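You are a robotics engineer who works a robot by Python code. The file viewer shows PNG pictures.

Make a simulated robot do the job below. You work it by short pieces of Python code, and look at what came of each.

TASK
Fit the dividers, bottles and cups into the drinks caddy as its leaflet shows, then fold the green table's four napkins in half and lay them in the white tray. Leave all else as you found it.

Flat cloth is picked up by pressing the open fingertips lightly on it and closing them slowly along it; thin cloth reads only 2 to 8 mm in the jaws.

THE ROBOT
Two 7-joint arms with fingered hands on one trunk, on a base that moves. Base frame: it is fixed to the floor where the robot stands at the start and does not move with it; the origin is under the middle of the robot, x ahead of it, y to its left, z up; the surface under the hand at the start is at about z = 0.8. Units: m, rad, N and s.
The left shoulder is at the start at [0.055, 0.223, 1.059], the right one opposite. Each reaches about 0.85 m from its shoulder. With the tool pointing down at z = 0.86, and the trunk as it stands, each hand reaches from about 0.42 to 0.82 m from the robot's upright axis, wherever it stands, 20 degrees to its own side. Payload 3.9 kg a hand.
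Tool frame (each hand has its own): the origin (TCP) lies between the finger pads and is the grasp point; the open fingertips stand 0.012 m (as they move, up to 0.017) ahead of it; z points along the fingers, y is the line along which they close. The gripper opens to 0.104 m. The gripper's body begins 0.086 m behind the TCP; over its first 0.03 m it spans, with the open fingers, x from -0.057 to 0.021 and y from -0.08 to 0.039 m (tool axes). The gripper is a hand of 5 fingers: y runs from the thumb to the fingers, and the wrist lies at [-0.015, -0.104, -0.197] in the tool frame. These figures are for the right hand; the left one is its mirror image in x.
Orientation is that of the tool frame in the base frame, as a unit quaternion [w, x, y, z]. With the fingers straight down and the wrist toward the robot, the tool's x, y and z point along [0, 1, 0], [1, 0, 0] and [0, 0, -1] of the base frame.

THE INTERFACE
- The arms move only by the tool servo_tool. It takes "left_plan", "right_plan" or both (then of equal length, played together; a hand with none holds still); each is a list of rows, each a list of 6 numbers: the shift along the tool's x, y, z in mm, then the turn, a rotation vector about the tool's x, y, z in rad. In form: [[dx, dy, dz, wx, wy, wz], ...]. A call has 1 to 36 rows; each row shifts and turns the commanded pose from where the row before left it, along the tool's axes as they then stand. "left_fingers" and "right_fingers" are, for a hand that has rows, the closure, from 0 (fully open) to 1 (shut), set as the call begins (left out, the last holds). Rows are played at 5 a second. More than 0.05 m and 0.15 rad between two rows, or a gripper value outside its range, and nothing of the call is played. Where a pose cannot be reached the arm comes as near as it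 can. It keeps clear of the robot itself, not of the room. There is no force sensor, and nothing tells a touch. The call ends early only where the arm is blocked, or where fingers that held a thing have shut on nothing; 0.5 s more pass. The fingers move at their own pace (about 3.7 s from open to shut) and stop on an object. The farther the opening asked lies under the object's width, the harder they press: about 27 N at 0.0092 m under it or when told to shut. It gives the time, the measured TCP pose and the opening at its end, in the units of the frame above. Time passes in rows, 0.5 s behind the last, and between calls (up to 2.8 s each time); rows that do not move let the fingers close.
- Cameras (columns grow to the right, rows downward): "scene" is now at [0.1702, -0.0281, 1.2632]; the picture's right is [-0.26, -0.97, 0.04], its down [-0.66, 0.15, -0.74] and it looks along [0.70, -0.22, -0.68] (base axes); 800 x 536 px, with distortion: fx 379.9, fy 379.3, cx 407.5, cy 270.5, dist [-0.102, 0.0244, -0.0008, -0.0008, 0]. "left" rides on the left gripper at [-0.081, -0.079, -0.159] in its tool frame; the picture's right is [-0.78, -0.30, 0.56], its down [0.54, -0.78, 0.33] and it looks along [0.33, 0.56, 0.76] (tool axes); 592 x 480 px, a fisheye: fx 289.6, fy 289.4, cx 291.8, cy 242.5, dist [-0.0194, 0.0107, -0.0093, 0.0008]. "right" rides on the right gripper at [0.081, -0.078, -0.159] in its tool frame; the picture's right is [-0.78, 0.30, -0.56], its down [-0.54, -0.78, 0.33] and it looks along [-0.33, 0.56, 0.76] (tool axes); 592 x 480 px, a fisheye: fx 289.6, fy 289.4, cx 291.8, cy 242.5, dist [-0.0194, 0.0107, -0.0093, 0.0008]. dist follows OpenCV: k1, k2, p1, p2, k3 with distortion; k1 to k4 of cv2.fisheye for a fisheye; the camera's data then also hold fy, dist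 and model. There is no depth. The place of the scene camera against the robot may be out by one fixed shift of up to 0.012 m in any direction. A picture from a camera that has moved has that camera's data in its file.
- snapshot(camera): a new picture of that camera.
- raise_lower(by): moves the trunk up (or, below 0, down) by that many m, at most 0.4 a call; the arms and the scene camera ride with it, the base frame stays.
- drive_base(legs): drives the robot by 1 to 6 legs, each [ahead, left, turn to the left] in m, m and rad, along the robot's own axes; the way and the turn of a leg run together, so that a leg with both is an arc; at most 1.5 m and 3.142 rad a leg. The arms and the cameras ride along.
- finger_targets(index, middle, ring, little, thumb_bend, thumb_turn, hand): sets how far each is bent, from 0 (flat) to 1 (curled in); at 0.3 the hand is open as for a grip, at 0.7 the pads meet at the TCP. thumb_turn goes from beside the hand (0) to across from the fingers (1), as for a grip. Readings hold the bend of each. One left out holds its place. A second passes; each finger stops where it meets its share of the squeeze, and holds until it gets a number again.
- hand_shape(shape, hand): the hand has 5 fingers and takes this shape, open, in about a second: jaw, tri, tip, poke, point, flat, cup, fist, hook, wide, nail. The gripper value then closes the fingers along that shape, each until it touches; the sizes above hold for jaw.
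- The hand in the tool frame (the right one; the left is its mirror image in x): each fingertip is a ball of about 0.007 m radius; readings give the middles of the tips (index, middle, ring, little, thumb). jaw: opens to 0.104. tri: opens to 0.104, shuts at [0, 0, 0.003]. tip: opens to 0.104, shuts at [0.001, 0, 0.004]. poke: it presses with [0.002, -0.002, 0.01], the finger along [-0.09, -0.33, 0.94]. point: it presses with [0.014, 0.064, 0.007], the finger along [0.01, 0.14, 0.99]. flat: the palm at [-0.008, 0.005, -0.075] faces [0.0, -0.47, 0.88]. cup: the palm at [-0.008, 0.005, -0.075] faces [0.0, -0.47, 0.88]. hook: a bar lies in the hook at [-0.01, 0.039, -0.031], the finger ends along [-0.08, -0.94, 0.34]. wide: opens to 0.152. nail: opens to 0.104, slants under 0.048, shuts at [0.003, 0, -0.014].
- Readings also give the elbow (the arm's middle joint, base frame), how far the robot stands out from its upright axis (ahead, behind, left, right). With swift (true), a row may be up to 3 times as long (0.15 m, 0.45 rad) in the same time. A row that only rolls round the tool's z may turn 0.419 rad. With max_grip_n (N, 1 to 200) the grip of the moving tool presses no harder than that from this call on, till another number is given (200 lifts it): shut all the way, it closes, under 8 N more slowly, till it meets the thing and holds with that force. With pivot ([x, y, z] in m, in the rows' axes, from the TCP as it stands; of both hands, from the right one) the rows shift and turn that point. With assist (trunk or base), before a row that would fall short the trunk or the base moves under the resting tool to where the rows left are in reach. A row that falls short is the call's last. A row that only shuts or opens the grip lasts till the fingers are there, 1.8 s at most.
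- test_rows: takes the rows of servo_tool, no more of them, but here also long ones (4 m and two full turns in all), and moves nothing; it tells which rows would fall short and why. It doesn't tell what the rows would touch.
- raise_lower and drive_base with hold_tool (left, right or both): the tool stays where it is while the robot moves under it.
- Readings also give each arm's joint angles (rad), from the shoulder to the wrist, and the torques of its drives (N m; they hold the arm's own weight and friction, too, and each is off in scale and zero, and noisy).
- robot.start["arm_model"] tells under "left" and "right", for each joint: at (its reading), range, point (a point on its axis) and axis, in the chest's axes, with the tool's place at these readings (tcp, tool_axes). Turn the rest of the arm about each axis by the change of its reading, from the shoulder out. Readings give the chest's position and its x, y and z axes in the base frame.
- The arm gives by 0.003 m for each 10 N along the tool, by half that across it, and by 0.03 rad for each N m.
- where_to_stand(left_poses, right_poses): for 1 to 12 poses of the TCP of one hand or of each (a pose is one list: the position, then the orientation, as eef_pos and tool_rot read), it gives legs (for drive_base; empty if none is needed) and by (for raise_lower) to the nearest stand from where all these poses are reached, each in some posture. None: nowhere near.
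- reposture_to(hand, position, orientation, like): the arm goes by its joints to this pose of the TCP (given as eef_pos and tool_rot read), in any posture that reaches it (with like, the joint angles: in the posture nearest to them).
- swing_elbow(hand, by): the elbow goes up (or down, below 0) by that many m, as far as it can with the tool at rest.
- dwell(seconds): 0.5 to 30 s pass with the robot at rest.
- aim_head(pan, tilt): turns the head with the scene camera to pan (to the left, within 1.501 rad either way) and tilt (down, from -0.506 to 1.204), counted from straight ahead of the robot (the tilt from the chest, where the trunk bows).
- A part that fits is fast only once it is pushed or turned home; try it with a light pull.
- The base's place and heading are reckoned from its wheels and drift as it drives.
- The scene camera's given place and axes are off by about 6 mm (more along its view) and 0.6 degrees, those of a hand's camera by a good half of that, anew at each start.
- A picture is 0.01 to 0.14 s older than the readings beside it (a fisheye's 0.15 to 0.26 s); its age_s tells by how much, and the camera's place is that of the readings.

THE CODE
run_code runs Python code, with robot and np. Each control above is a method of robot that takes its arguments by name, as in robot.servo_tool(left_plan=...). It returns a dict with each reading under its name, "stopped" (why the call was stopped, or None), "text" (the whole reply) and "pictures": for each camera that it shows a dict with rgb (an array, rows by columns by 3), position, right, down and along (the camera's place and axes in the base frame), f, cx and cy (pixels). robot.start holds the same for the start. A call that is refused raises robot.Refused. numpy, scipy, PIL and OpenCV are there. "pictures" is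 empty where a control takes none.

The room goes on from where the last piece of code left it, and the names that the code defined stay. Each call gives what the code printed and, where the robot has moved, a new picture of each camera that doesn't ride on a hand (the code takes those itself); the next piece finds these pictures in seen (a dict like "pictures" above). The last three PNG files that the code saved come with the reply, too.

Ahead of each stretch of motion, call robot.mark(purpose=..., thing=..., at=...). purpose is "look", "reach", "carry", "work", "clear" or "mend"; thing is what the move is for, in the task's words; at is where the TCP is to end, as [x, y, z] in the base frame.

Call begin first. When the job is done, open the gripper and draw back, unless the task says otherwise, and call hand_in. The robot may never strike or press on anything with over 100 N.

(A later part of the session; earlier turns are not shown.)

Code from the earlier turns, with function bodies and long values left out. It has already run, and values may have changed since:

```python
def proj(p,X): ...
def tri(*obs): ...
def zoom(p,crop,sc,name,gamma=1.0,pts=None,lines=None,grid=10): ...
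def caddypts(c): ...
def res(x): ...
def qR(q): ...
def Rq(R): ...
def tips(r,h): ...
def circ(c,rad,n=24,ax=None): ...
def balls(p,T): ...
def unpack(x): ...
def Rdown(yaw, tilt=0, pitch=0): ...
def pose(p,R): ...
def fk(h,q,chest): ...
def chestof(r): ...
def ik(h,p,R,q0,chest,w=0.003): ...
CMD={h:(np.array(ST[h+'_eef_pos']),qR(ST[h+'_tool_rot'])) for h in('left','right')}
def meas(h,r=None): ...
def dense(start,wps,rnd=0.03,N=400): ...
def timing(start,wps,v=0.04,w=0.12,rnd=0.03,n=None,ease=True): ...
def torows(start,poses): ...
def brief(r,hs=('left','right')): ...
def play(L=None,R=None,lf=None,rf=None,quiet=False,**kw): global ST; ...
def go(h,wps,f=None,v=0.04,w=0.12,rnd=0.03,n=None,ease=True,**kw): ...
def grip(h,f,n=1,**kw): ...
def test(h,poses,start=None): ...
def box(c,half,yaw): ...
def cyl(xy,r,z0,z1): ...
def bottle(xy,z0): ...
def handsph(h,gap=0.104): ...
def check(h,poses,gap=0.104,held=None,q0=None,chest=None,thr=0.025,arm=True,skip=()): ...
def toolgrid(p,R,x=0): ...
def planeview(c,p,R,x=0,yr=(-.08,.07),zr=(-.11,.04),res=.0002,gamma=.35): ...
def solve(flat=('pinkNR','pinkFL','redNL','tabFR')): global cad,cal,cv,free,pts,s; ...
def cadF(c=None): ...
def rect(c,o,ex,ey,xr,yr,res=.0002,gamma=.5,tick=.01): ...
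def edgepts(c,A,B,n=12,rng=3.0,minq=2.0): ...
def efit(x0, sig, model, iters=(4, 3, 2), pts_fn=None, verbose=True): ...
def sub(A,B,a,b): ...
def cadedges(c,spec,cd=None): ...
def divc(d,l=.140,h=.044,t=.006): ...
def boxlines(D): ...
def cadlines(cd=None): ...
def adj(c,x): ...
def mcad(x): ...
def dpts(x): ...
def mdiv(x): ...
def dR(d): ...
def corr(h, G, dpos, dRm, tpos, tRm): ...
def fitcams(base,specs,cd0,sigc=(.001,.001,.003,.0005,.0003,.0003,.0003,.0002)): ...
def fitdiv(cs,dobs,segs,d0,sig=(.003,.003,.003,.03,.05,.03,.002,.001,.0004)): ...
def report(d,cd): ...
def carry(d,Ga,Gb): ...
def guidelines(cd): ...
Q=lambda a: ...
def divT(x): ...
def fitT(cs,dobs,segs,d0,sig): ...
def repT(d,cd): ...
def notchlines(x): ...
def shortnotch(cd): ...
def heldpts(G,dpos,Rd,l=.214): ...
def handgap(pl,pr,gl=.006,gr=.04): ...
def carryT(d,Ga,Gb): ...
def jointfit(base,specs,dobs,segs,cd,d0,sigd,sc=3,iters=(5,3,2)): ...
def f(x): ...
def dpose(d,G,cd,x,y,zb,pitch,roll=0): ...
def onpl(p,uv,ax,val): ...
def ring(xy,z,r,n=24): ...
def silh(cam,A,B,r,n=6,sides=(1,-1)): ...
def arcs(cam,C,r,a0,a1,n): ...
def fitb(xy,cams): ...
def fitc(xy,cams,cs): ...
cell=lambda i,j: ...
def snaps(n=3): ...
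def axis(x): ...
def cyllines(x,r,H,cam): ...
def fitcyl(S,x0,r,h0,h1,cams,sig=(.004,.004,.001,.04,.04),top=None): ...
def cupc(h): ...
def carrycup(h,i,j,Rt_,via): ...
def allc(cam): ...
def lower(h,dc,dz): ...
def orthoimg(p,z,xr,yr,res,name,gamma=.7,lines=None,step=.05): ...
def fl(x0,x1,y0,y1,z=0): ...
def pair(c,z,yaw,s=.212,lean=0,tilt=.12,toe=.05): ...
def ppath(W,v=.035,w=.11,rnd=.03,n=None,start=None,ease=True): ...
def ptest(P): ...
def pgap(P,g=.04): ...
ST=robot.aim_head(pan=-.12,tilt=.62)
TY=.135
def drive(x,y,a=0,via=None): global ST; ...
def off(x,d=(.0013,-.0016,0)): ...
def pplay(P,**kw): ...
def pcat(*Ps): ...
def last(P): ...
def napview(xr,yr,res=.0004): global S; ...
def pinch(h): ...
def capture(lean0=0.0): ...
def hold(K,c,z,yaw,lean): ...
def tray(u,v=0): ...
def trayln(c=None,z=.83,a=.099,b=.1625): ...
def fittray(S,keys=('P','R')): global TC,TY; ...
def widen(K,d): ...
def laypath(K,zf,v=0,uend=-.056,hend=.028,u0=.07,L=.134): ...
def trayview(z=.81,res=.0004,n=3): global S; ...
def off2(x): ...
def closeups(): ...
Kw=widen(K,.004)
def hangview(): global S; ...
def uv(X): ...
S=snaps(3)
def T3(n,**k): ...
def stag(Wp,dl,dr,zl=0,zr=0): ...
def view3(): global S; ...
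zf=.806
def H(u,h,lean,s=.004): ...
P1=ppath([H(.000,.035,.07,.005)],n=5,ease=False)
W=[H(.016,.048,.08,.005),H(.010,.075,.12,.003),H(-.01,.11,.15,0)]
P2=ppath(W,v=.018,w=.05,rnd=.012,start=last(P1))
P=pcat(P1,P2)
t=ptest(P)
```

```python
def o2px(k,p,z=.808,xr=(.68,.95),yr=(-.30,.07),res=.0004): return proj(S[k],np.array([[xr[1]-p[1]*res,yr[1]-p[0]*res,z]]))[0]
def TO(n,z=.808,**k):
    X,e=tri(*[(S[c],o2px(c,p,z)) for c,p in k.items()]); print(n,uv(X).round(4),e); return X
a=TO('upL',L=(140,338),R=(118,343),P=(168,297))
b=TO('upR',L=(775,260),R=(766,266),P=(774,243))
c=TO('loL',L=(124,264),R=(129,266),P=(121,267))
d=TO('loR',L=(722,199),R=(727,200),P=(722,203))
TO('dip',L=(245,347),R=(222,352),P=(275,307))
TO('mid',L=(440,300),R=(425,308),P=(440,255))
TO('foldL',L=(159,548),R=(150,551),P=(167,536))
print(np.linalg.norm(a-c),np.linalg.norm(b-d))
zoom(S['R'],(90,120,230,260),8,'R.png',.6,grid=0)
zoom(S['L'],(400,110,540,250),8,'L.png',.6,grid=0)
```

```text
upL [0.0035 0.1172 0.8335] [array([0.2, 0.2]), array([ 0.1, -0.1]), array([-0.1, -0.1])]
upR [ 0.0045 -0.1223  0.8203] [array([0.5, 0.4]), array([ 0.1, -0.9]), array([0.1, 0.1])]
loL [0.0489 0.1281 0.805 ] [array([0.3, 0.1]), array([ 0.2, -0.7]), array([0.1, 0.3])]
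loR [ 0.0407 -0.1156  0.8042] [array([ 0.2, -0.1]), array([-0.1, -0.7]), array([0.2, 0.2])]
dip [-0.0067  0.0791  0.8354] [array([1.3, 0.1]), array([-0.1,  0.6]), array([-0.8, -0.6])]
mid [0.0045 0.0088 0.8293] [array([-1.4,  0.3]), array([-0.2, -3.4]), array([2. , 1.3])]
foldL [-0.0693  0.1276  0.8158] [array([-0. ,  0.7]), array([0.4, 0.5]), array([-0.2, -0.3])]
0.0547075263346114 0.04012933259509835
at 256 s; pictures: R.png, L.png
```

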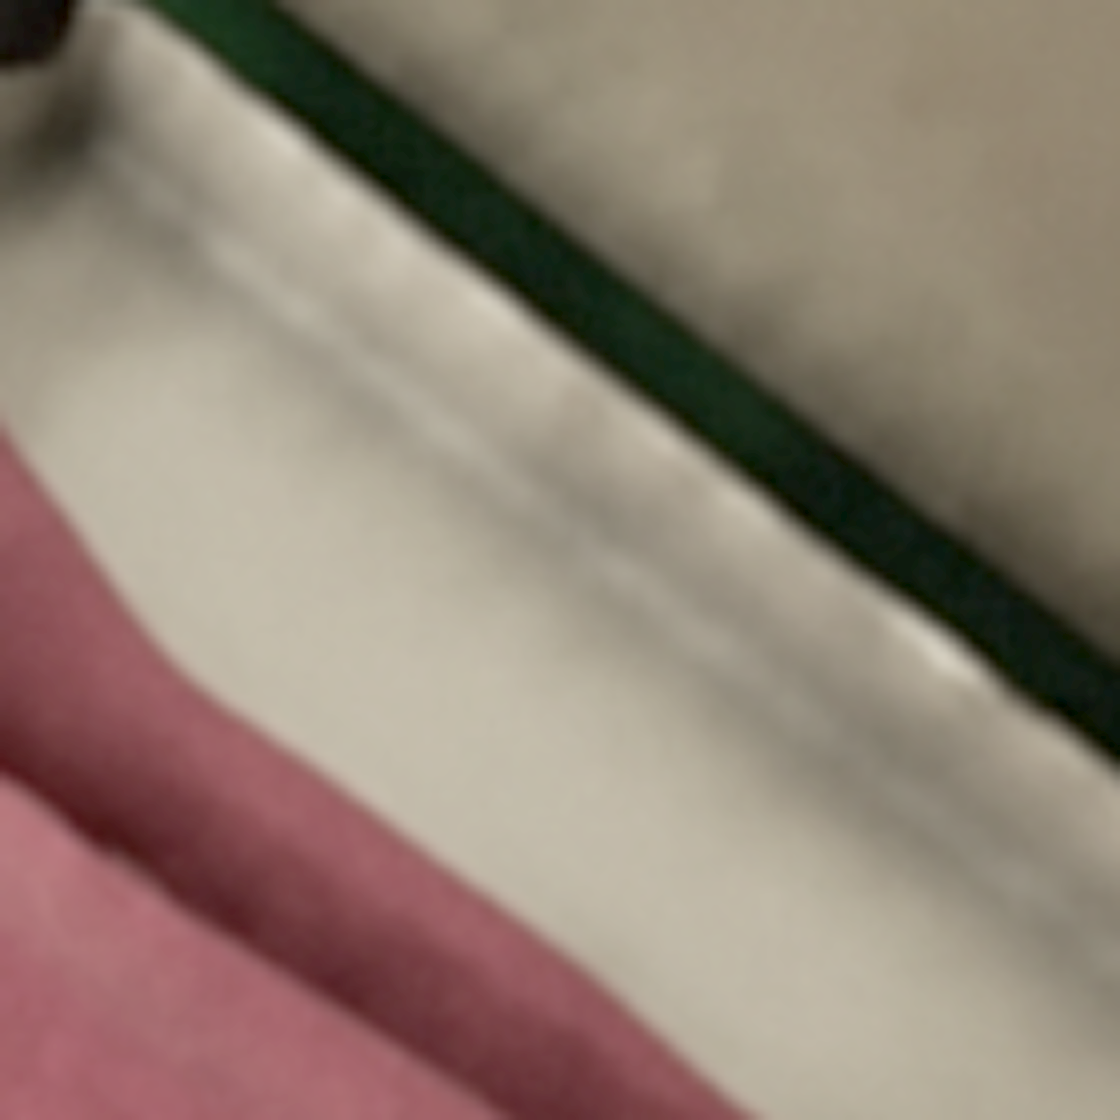

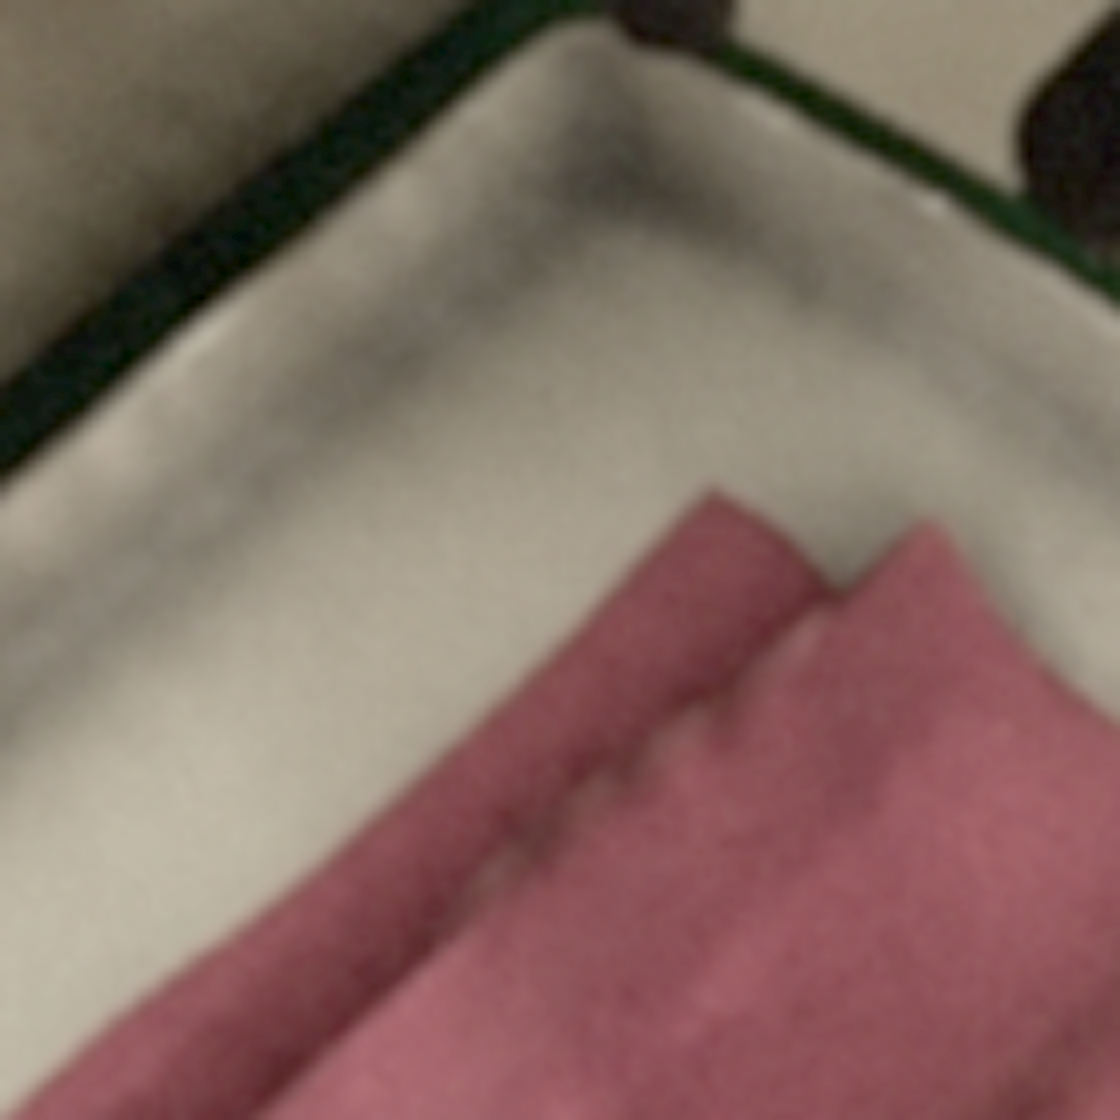

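```python
Wp=stag(hold(Kw,tray(-.001),zf+.012,TY,.04),.002,-.002,.0015,0)
W=[stag(hold(Kw,tray(-.001),zf+.05,TY,.06),.002,-.002),Wp]
P=ppath(W,v=.02,w=.06,rnd=.012)
t=ptest(P); print(t[:60],len(P['left']))
for h in P: check(h,P[h],gap=0.03,thr=.012)
assert t.startswith('every')
robot.mark(purpose='mend',thing='pink napkin',at=[float(x) for x in Wp['right'][0]])
pplay(P,lf=.74,rf=.74)
for h in CMD: print(h,[uv(x).round(4) for x in tips(ST,h)[[0,1,4]]])
```

```text
every row is in reach
left fingertips at the last pose, as n 7
left 7 rows; close: {('table', 'fing'): (0.0064, 6), ('table', 'thumb'): (0.0062, 6), ('tray', 'fing'): (0.0115, 6)} ik err 0.0000 q [ 1.77  0.06 -1.81  1.15  1.06 -1.05  1.3 ] elbow [0.532  0.2622 1.0678]
right 7 rows; close: {('table', 'fing'): (0.0036, 6), ('table', 'thumb'): (0.0035, 6), ('tray', 'fing'): (0.0018, 6)} ik err 0.0000 q [-1.07  2.5   0.76  1.28  1.88 -0.43  0.32] elbow [ 0.4722 -0.3705  1.1354]
left pos [ 0.8052 -0.0095  0.8206] err mm [-2.5  3.7  0.5] rot err [ 0.005  0.004 -0.001] gap 0.0272 elbow [0.53, 0.268, 1.073] 
   q [1.789, 0.079, -1.822, 1.182, 1.066, -1.054, 1.316] tq [19.76, -0.23, 4.37, -0.52, -0.84, 0.15, -0.11]
right pos [ 0.832  -0.2139  0.8212] err mm [0.3 4.9 3.9] rot err [-0.001 -0.009  0.004] gap 0.0279 elbow [0.47, -0.369, 1.142] 
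   q [-1.047, 2.508, 0.749, 1.307, 1.857, -0.421, 0.36] tq [17.7, 2.54, 6.06, -3.45, -0.08, 0.73, 0.0]
left [array([0.0232, 0.0911, 0.8182]), array([0.0265, 0.1079, 0.8174]), array([-0.0177,  0.1064,  0.8165])]
right [array([ 0.0203, -0.0927,  0.8189]), array([ 0.023 , -0.1085,  0.8181]), array([-0.0206, -0.1046,  0.8162])]
at 258 s; pictures: scene
```

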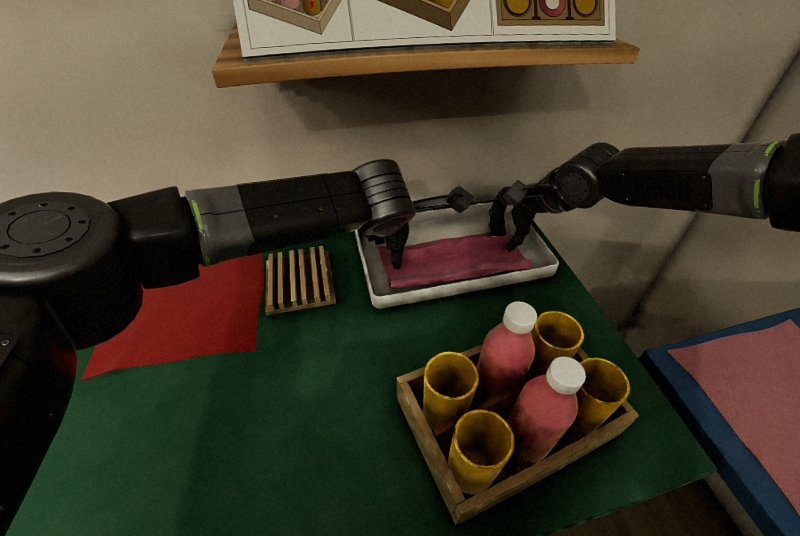

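```python
view3()
```

```text
at 258 s; pictures: L.png, R.png, P.png
```

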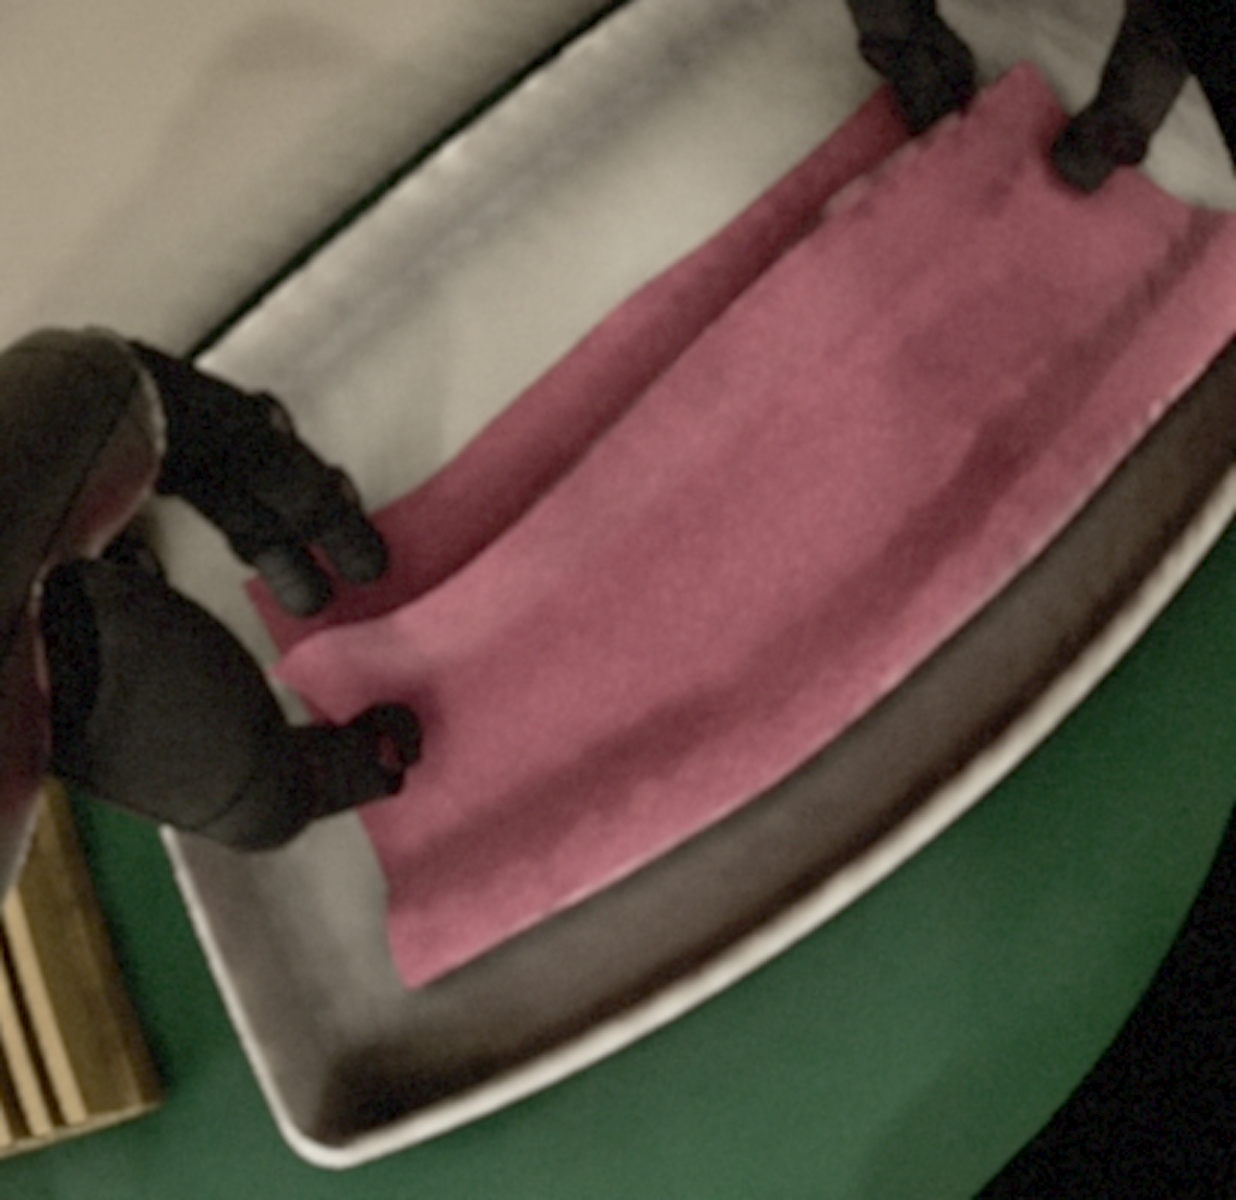

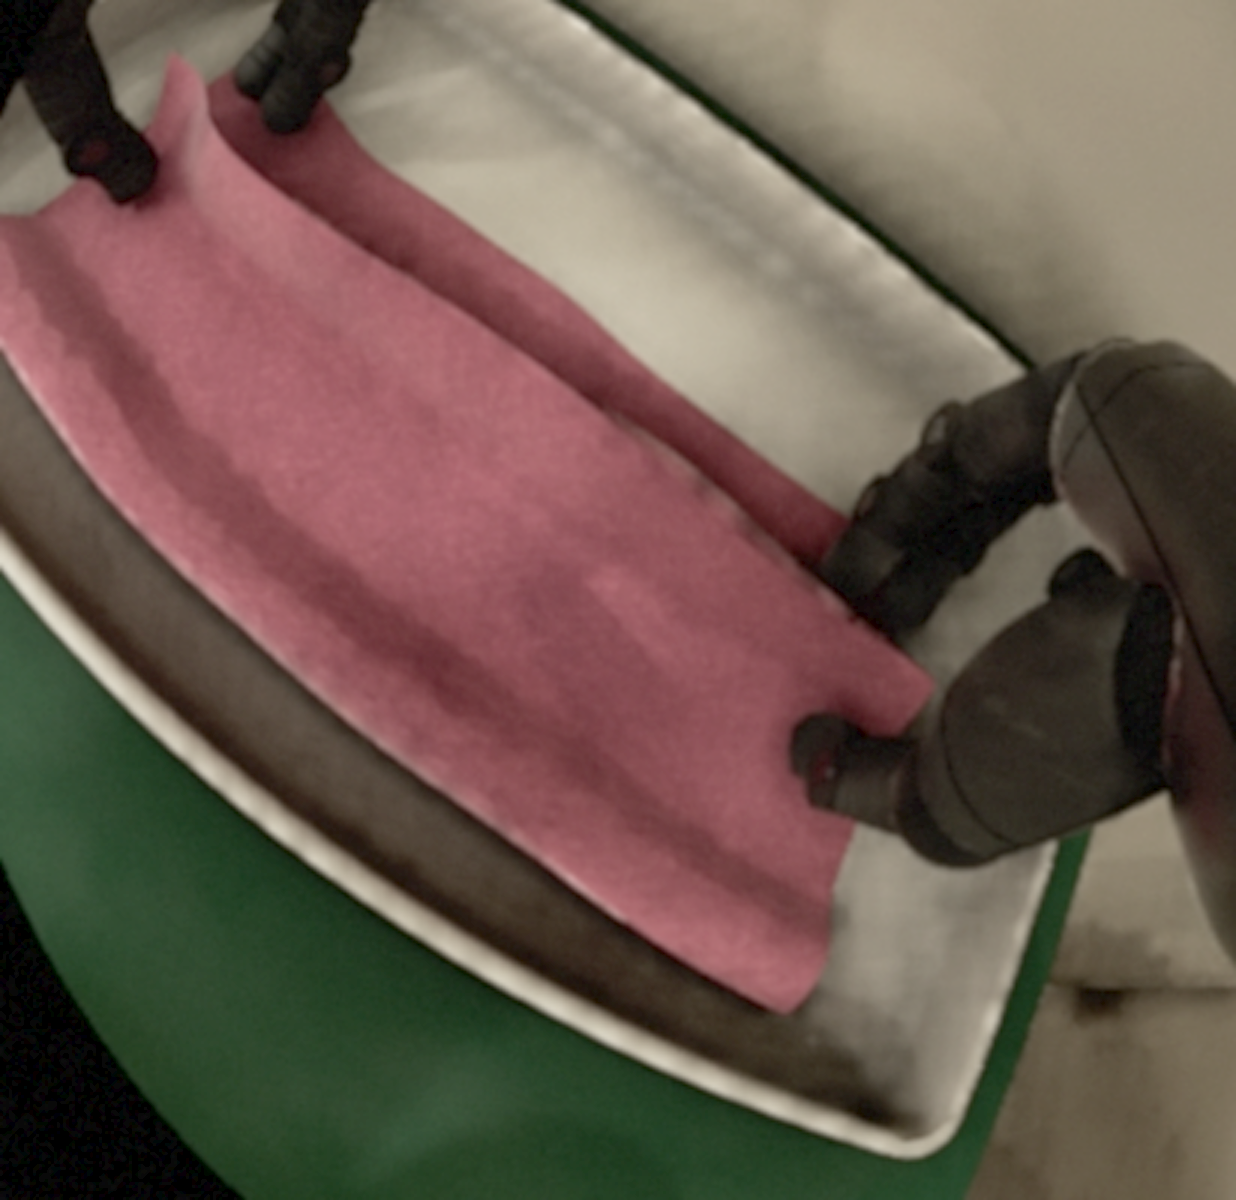

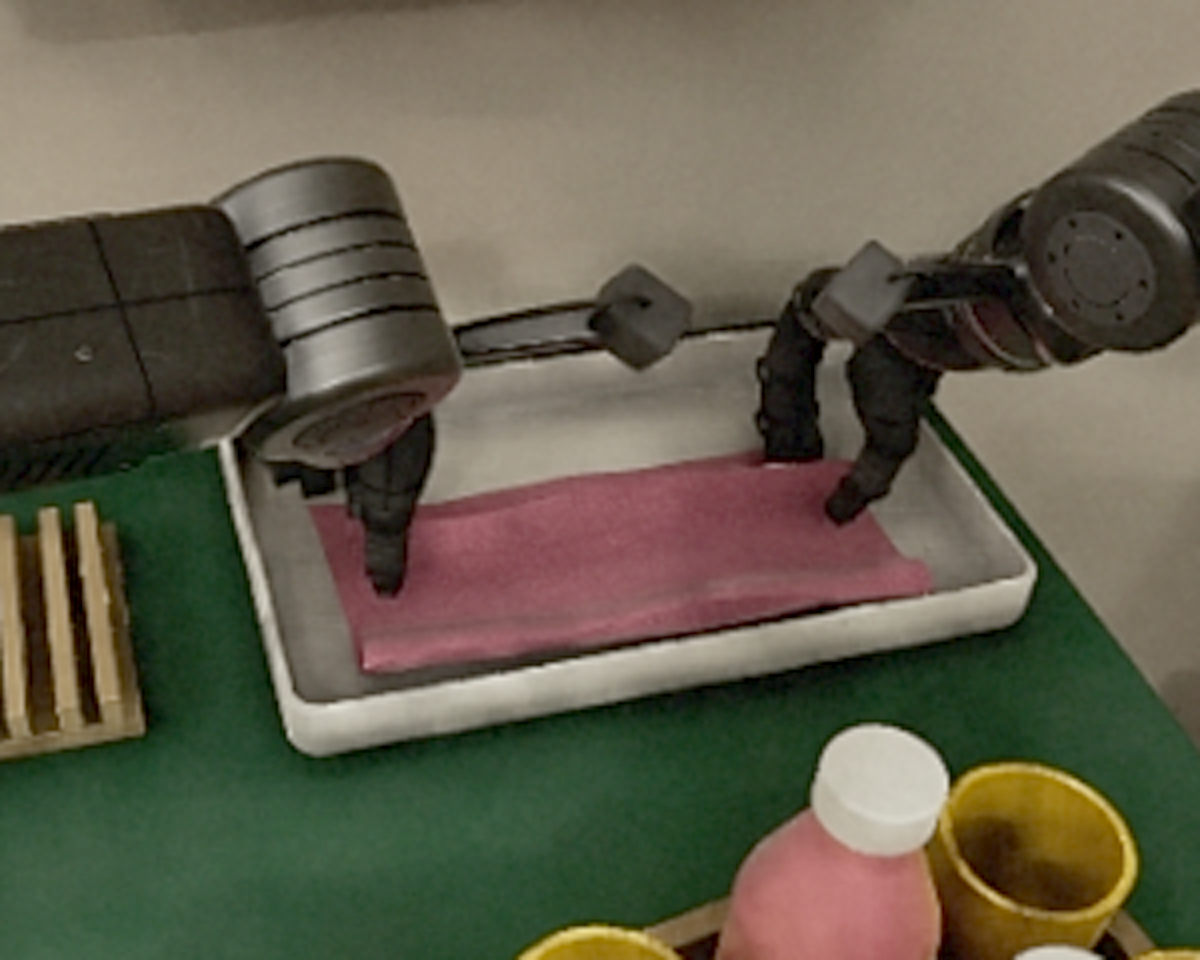

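```python
W1=stag(Wp,-.009,-.009,.0005,0)
P=ppath([W1],n=5,ease=False)
robot.mark(purpose='mend',thing='pink napkin',at=[float(x) for x in W1['right'][0]])
pplay(pcat(P,{h:[W1[h]]*2 for h in W1}),lf=1.0,rf=1.0,max_grip_n=7)
W2=H(-.015,.060,.16,.002)
P=ppath([W2],v=.014,w=.05)
robot.mark(purpose='mend',thing='pink napkin',at=[float(x) for x in W2['right'][0]])
pplay(P,lf=1.0,rf=1.0,max_grip_n=7)
```

```text
left pos [ 0.796  -0.0107  0.822 ] err mm [-2.8  3.8  1.4] rot err [ 0.006  0.003 -0.001] gap 0.0 elbow [0.53, 0.272, 1.076] 
   q [1.796, 0.091, -1.82, 1.229, 1.052, -1.073, 1.349] tq [19.15, 0.11, 3.79, -1.05, -0.73, -0.04, -0.22]
right pos [ 0.823  -0.2157  0.8214] err mm [0.2 4.4 4.1] rot err [-0.001 -0.009  0.004] gap 0.0 elbow [0.465, -0.373, 1.148] 
   q [-1.019, 2.494, 0.717, 1.356, 1.826, -0.403, 0.403] tq [17.35, 2.45, 5.57, -3.6, -0.24, 0.63, -0.01]
left pos [ 0.7913 -0.0115  0.8683] err mm [-2.5  3.7  1.1] rot err [0.003 0.005 0.001] gap 0.0 elbow [0.527, 0.282, 1.104] 
   q [1.887, 0.12, -1.827, 1.365, 0.965, -1.129, 1.461] tq [19.35, 1.8, 4.51, -1.27, -0.92, -0.12, -0.26]
right pos [ 0.8174 -0.2165  0.8697] err mm [-0.5  4.3  4. ] rot err [-0.005 -0.001  0.001] gap 0.0 elbow [0.441, -0.387, 1.178] 
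   q [-0.871, 2.445, 0.653, 1.499, 1.611, -0.34, 0.627] tq [16.98, 3.12, 5.58, -3.58, -0.29, 0.61, 0.0]
at 261 s; pictures: scene
```

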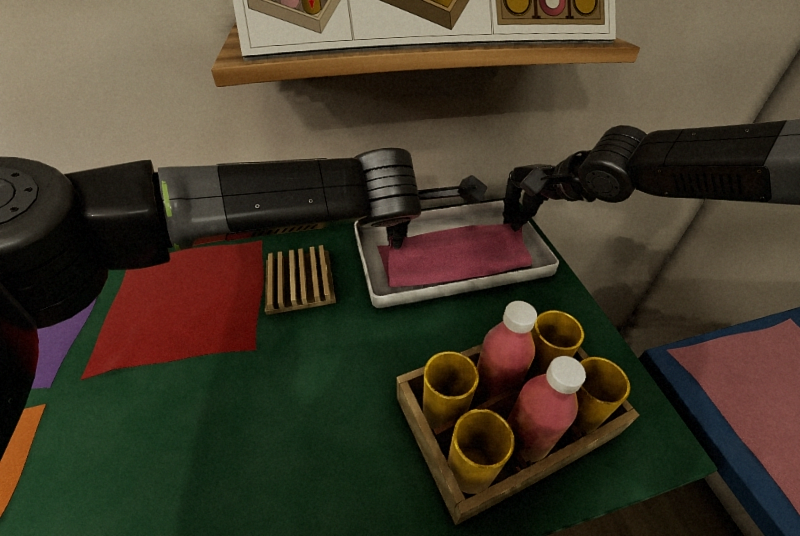

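```python
view3(); print(uv(pinch('left')),uv(pinch('right')))
```

```text
[-0.0117  0.1036  0.863 ] [-0.0161 -0.1036  0.865 ]
at 261 s; pictures: L.png, R.png, P.png
```

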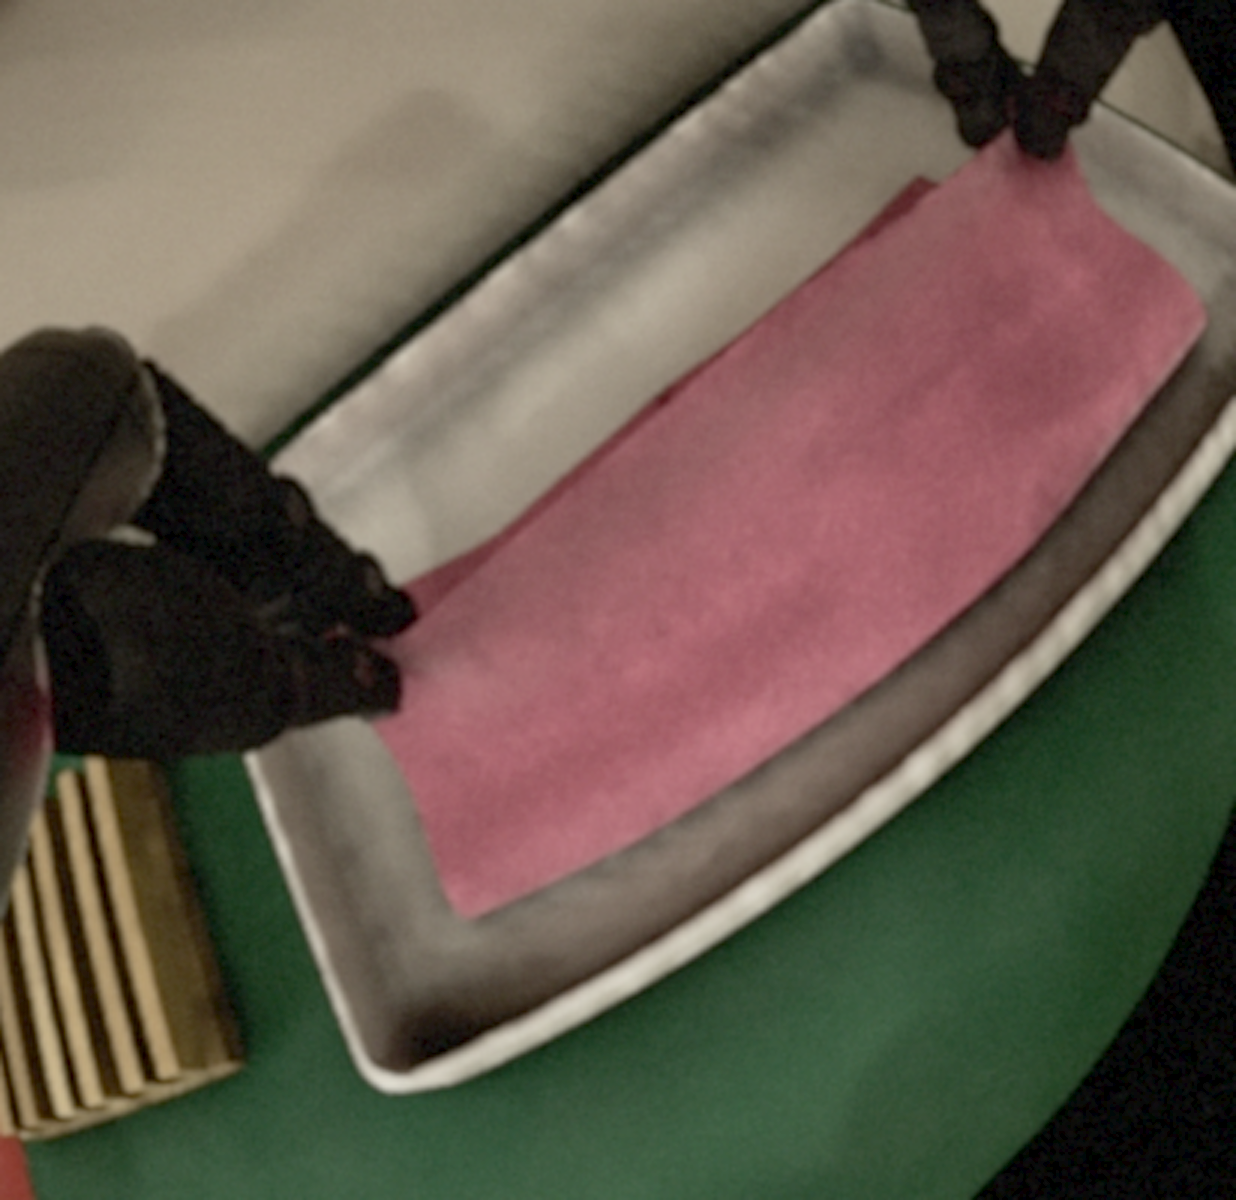

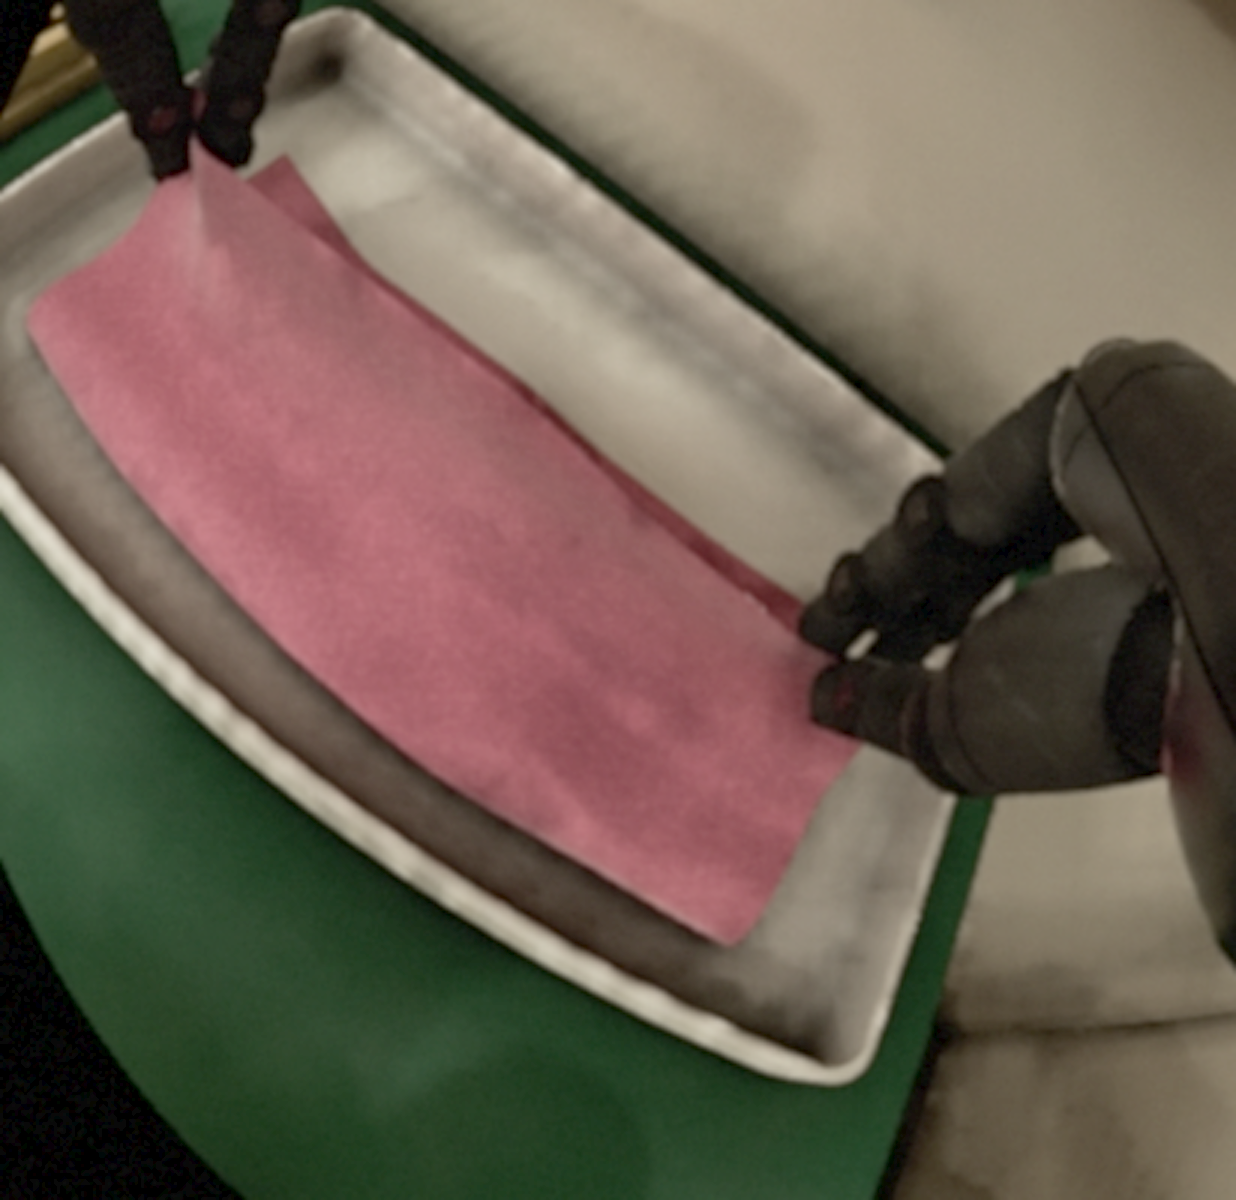

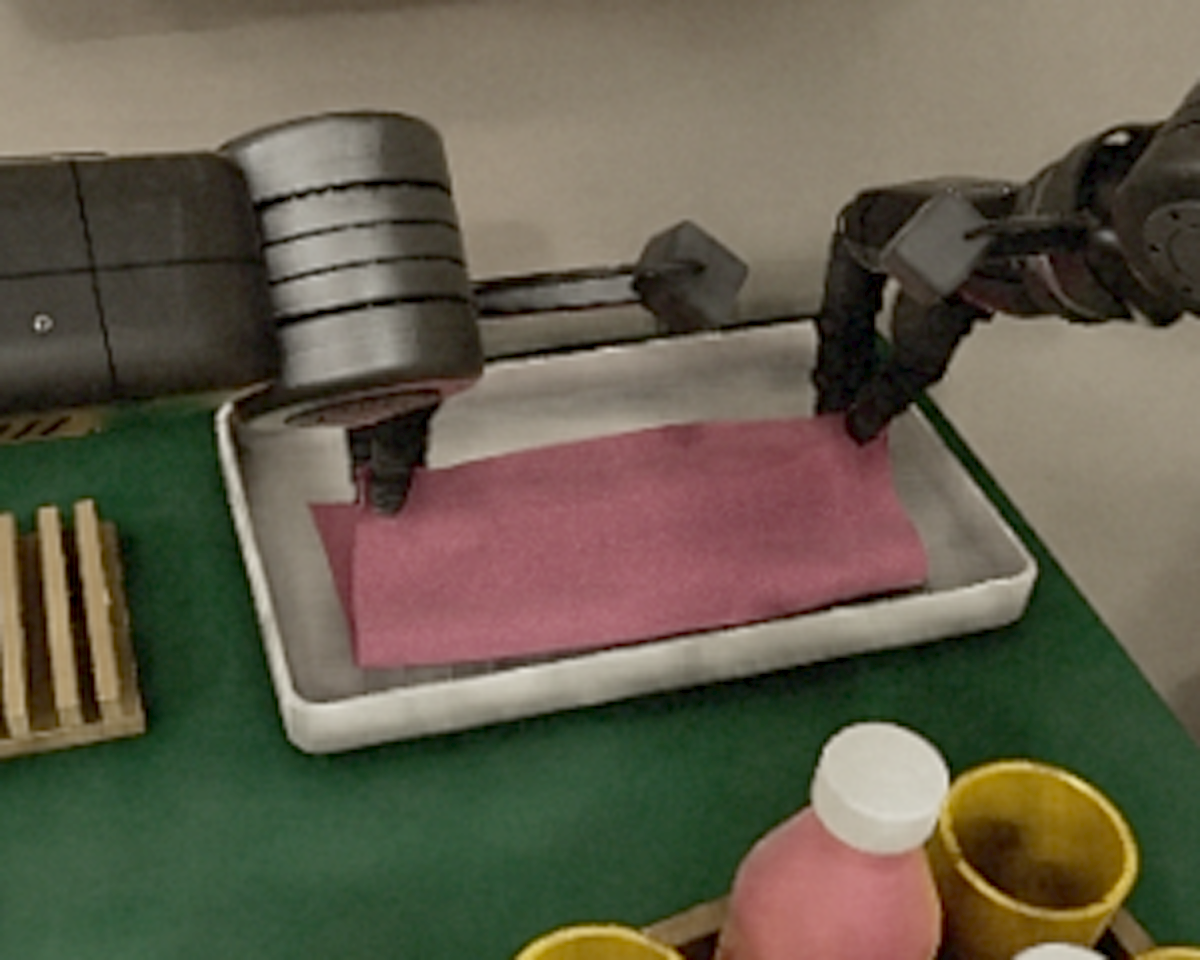

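```python
T3('fold L',L=(470,918),R=(28,322),P=(357,665))
T3('fold R',L=(1206,320),R=(735,947),P=(925,582))
T3('side L',L=(425,830),R=(120,240))
T3('side R',L=(1100,208),R=(820,800))
T3('lo L',R=(287,155),P=(312,505))
zoom(S['P'],(375,225,425,275),18,'P.png',.5,grid=0)
zoom(S['P'],(490,205,540,255),18,'R.png',.5,grid=0)
```

```text
fold L [-0.0599  0.1282  0.8097] [array([-0.5, -0.4]), array([-0.3,  0.6]), array([ 0. , -0.1])]
fold R [-0.072  -0.1251  0.813 ] [array([-0.5,  1.9]), array([-0.8, -1. ]), array([ 1.2, -0.7])]
side L [-0.0275  0.1279  0.8127] [array([-2.7, -5.7]), array([-4.3,  4. ])]
side R [-0.0297 -0.1265  0.8262] [array([-0.2, -0.2]), array([-0.2,  0.2])]
lo L [0.0499 0.1263 0.8036] [array([-0.1,  0.3]), array([-0.1, -0.2])]
at 261 s; pictures: P.png, R.png
```

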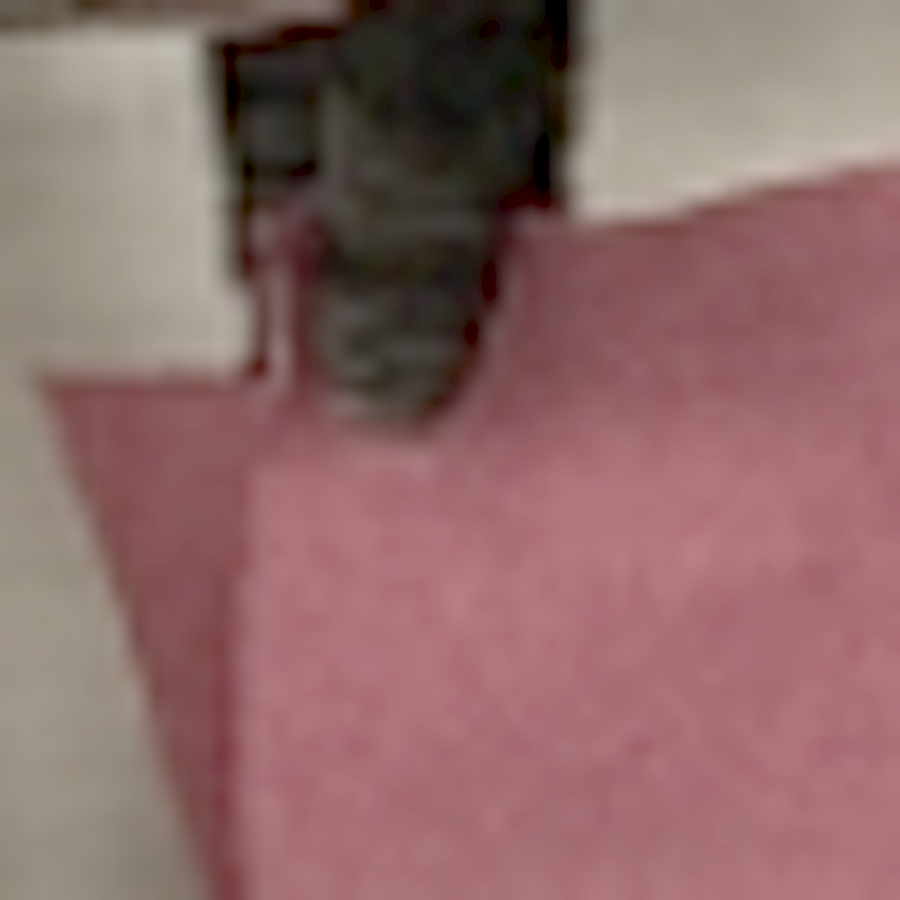

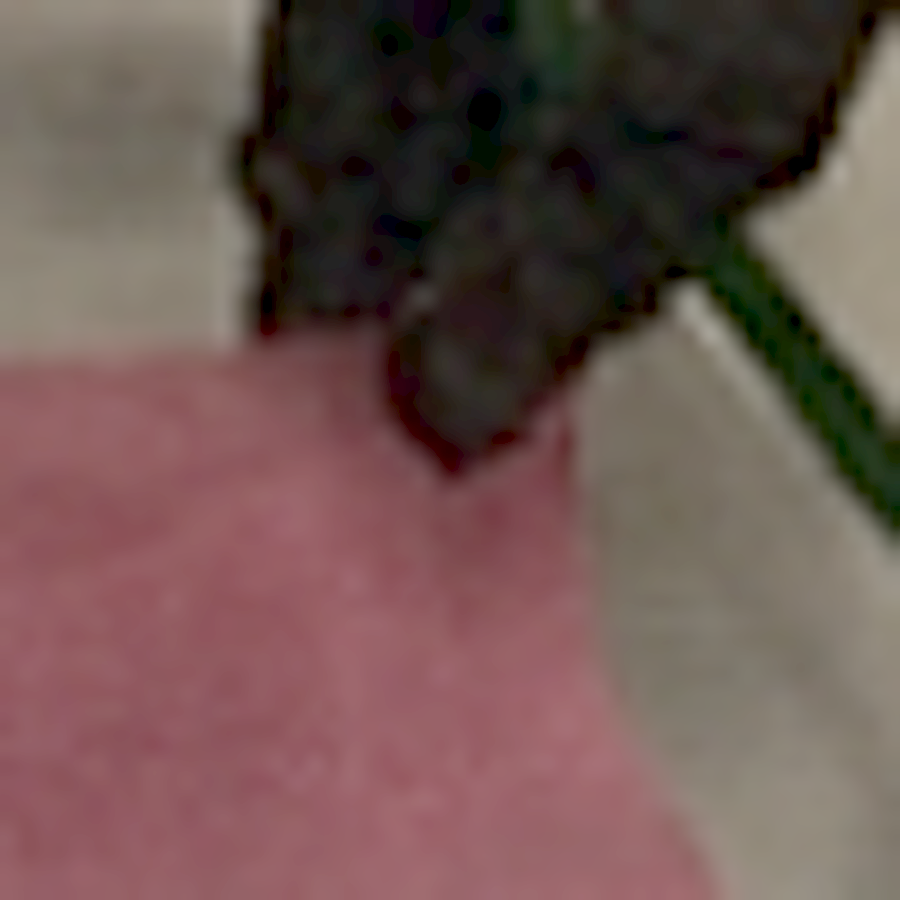

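```python
robot.mark(purpose='clear',thing='pink napkin',at=[float(x) for x in H(-.02,.11,.16,0)['right'][0]])
P=pcat({h:[CMD[h]]*4 for h in CMD},ppath([H(-.02,.11,.16,0)],v=.018,w=.05))
pplay(P,lf=.62,rf=.62,max_grip_n=200)
```

```text
left pos [ 0.7847 -0.0128  0.9181] err mm [-2.1  3.4  0.9] rot err [ 0.003  0.005 -0.002] gap 0.0411 elbow [0.521, 0.284, 1.131] 
   q [1.958, 0.131, -1.777, 1.382, 1.044, -1.183, 1.408] tq [18.73, 0.81, 4.67, -1.7, -0.92, 0.12, -0.13]
right pos [ 0.8138 -0.2165  0.9195] err mm [-1.1  4.8  3.8] rot err [-0.007 -0.     0.001] gap 0.0396 elbow [0.426, -0.394, 1.193] 
   q [-0.801, 2.416, 0.712, 1.504, 1.726, -0.452, 0.508] tq [16.41, 4.5, 6.23, -3.2, -0.24, 0.74, 0.08]
at 264 s; pictures: scene
```

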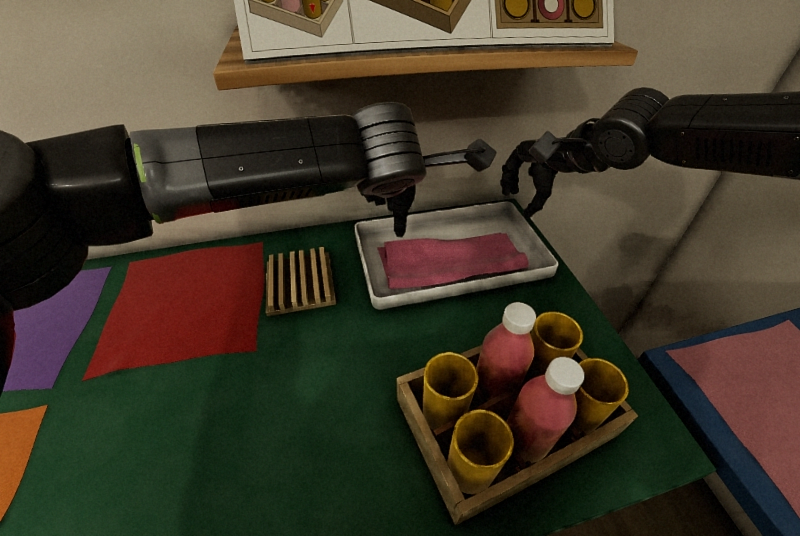

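```python
trayview(.808); zoom(S['P'],(330,180,580,330),5,'P.png',.6,grid=0)
```

```text
at 264 s; pictures: o2.png, o1.png, P.png
```

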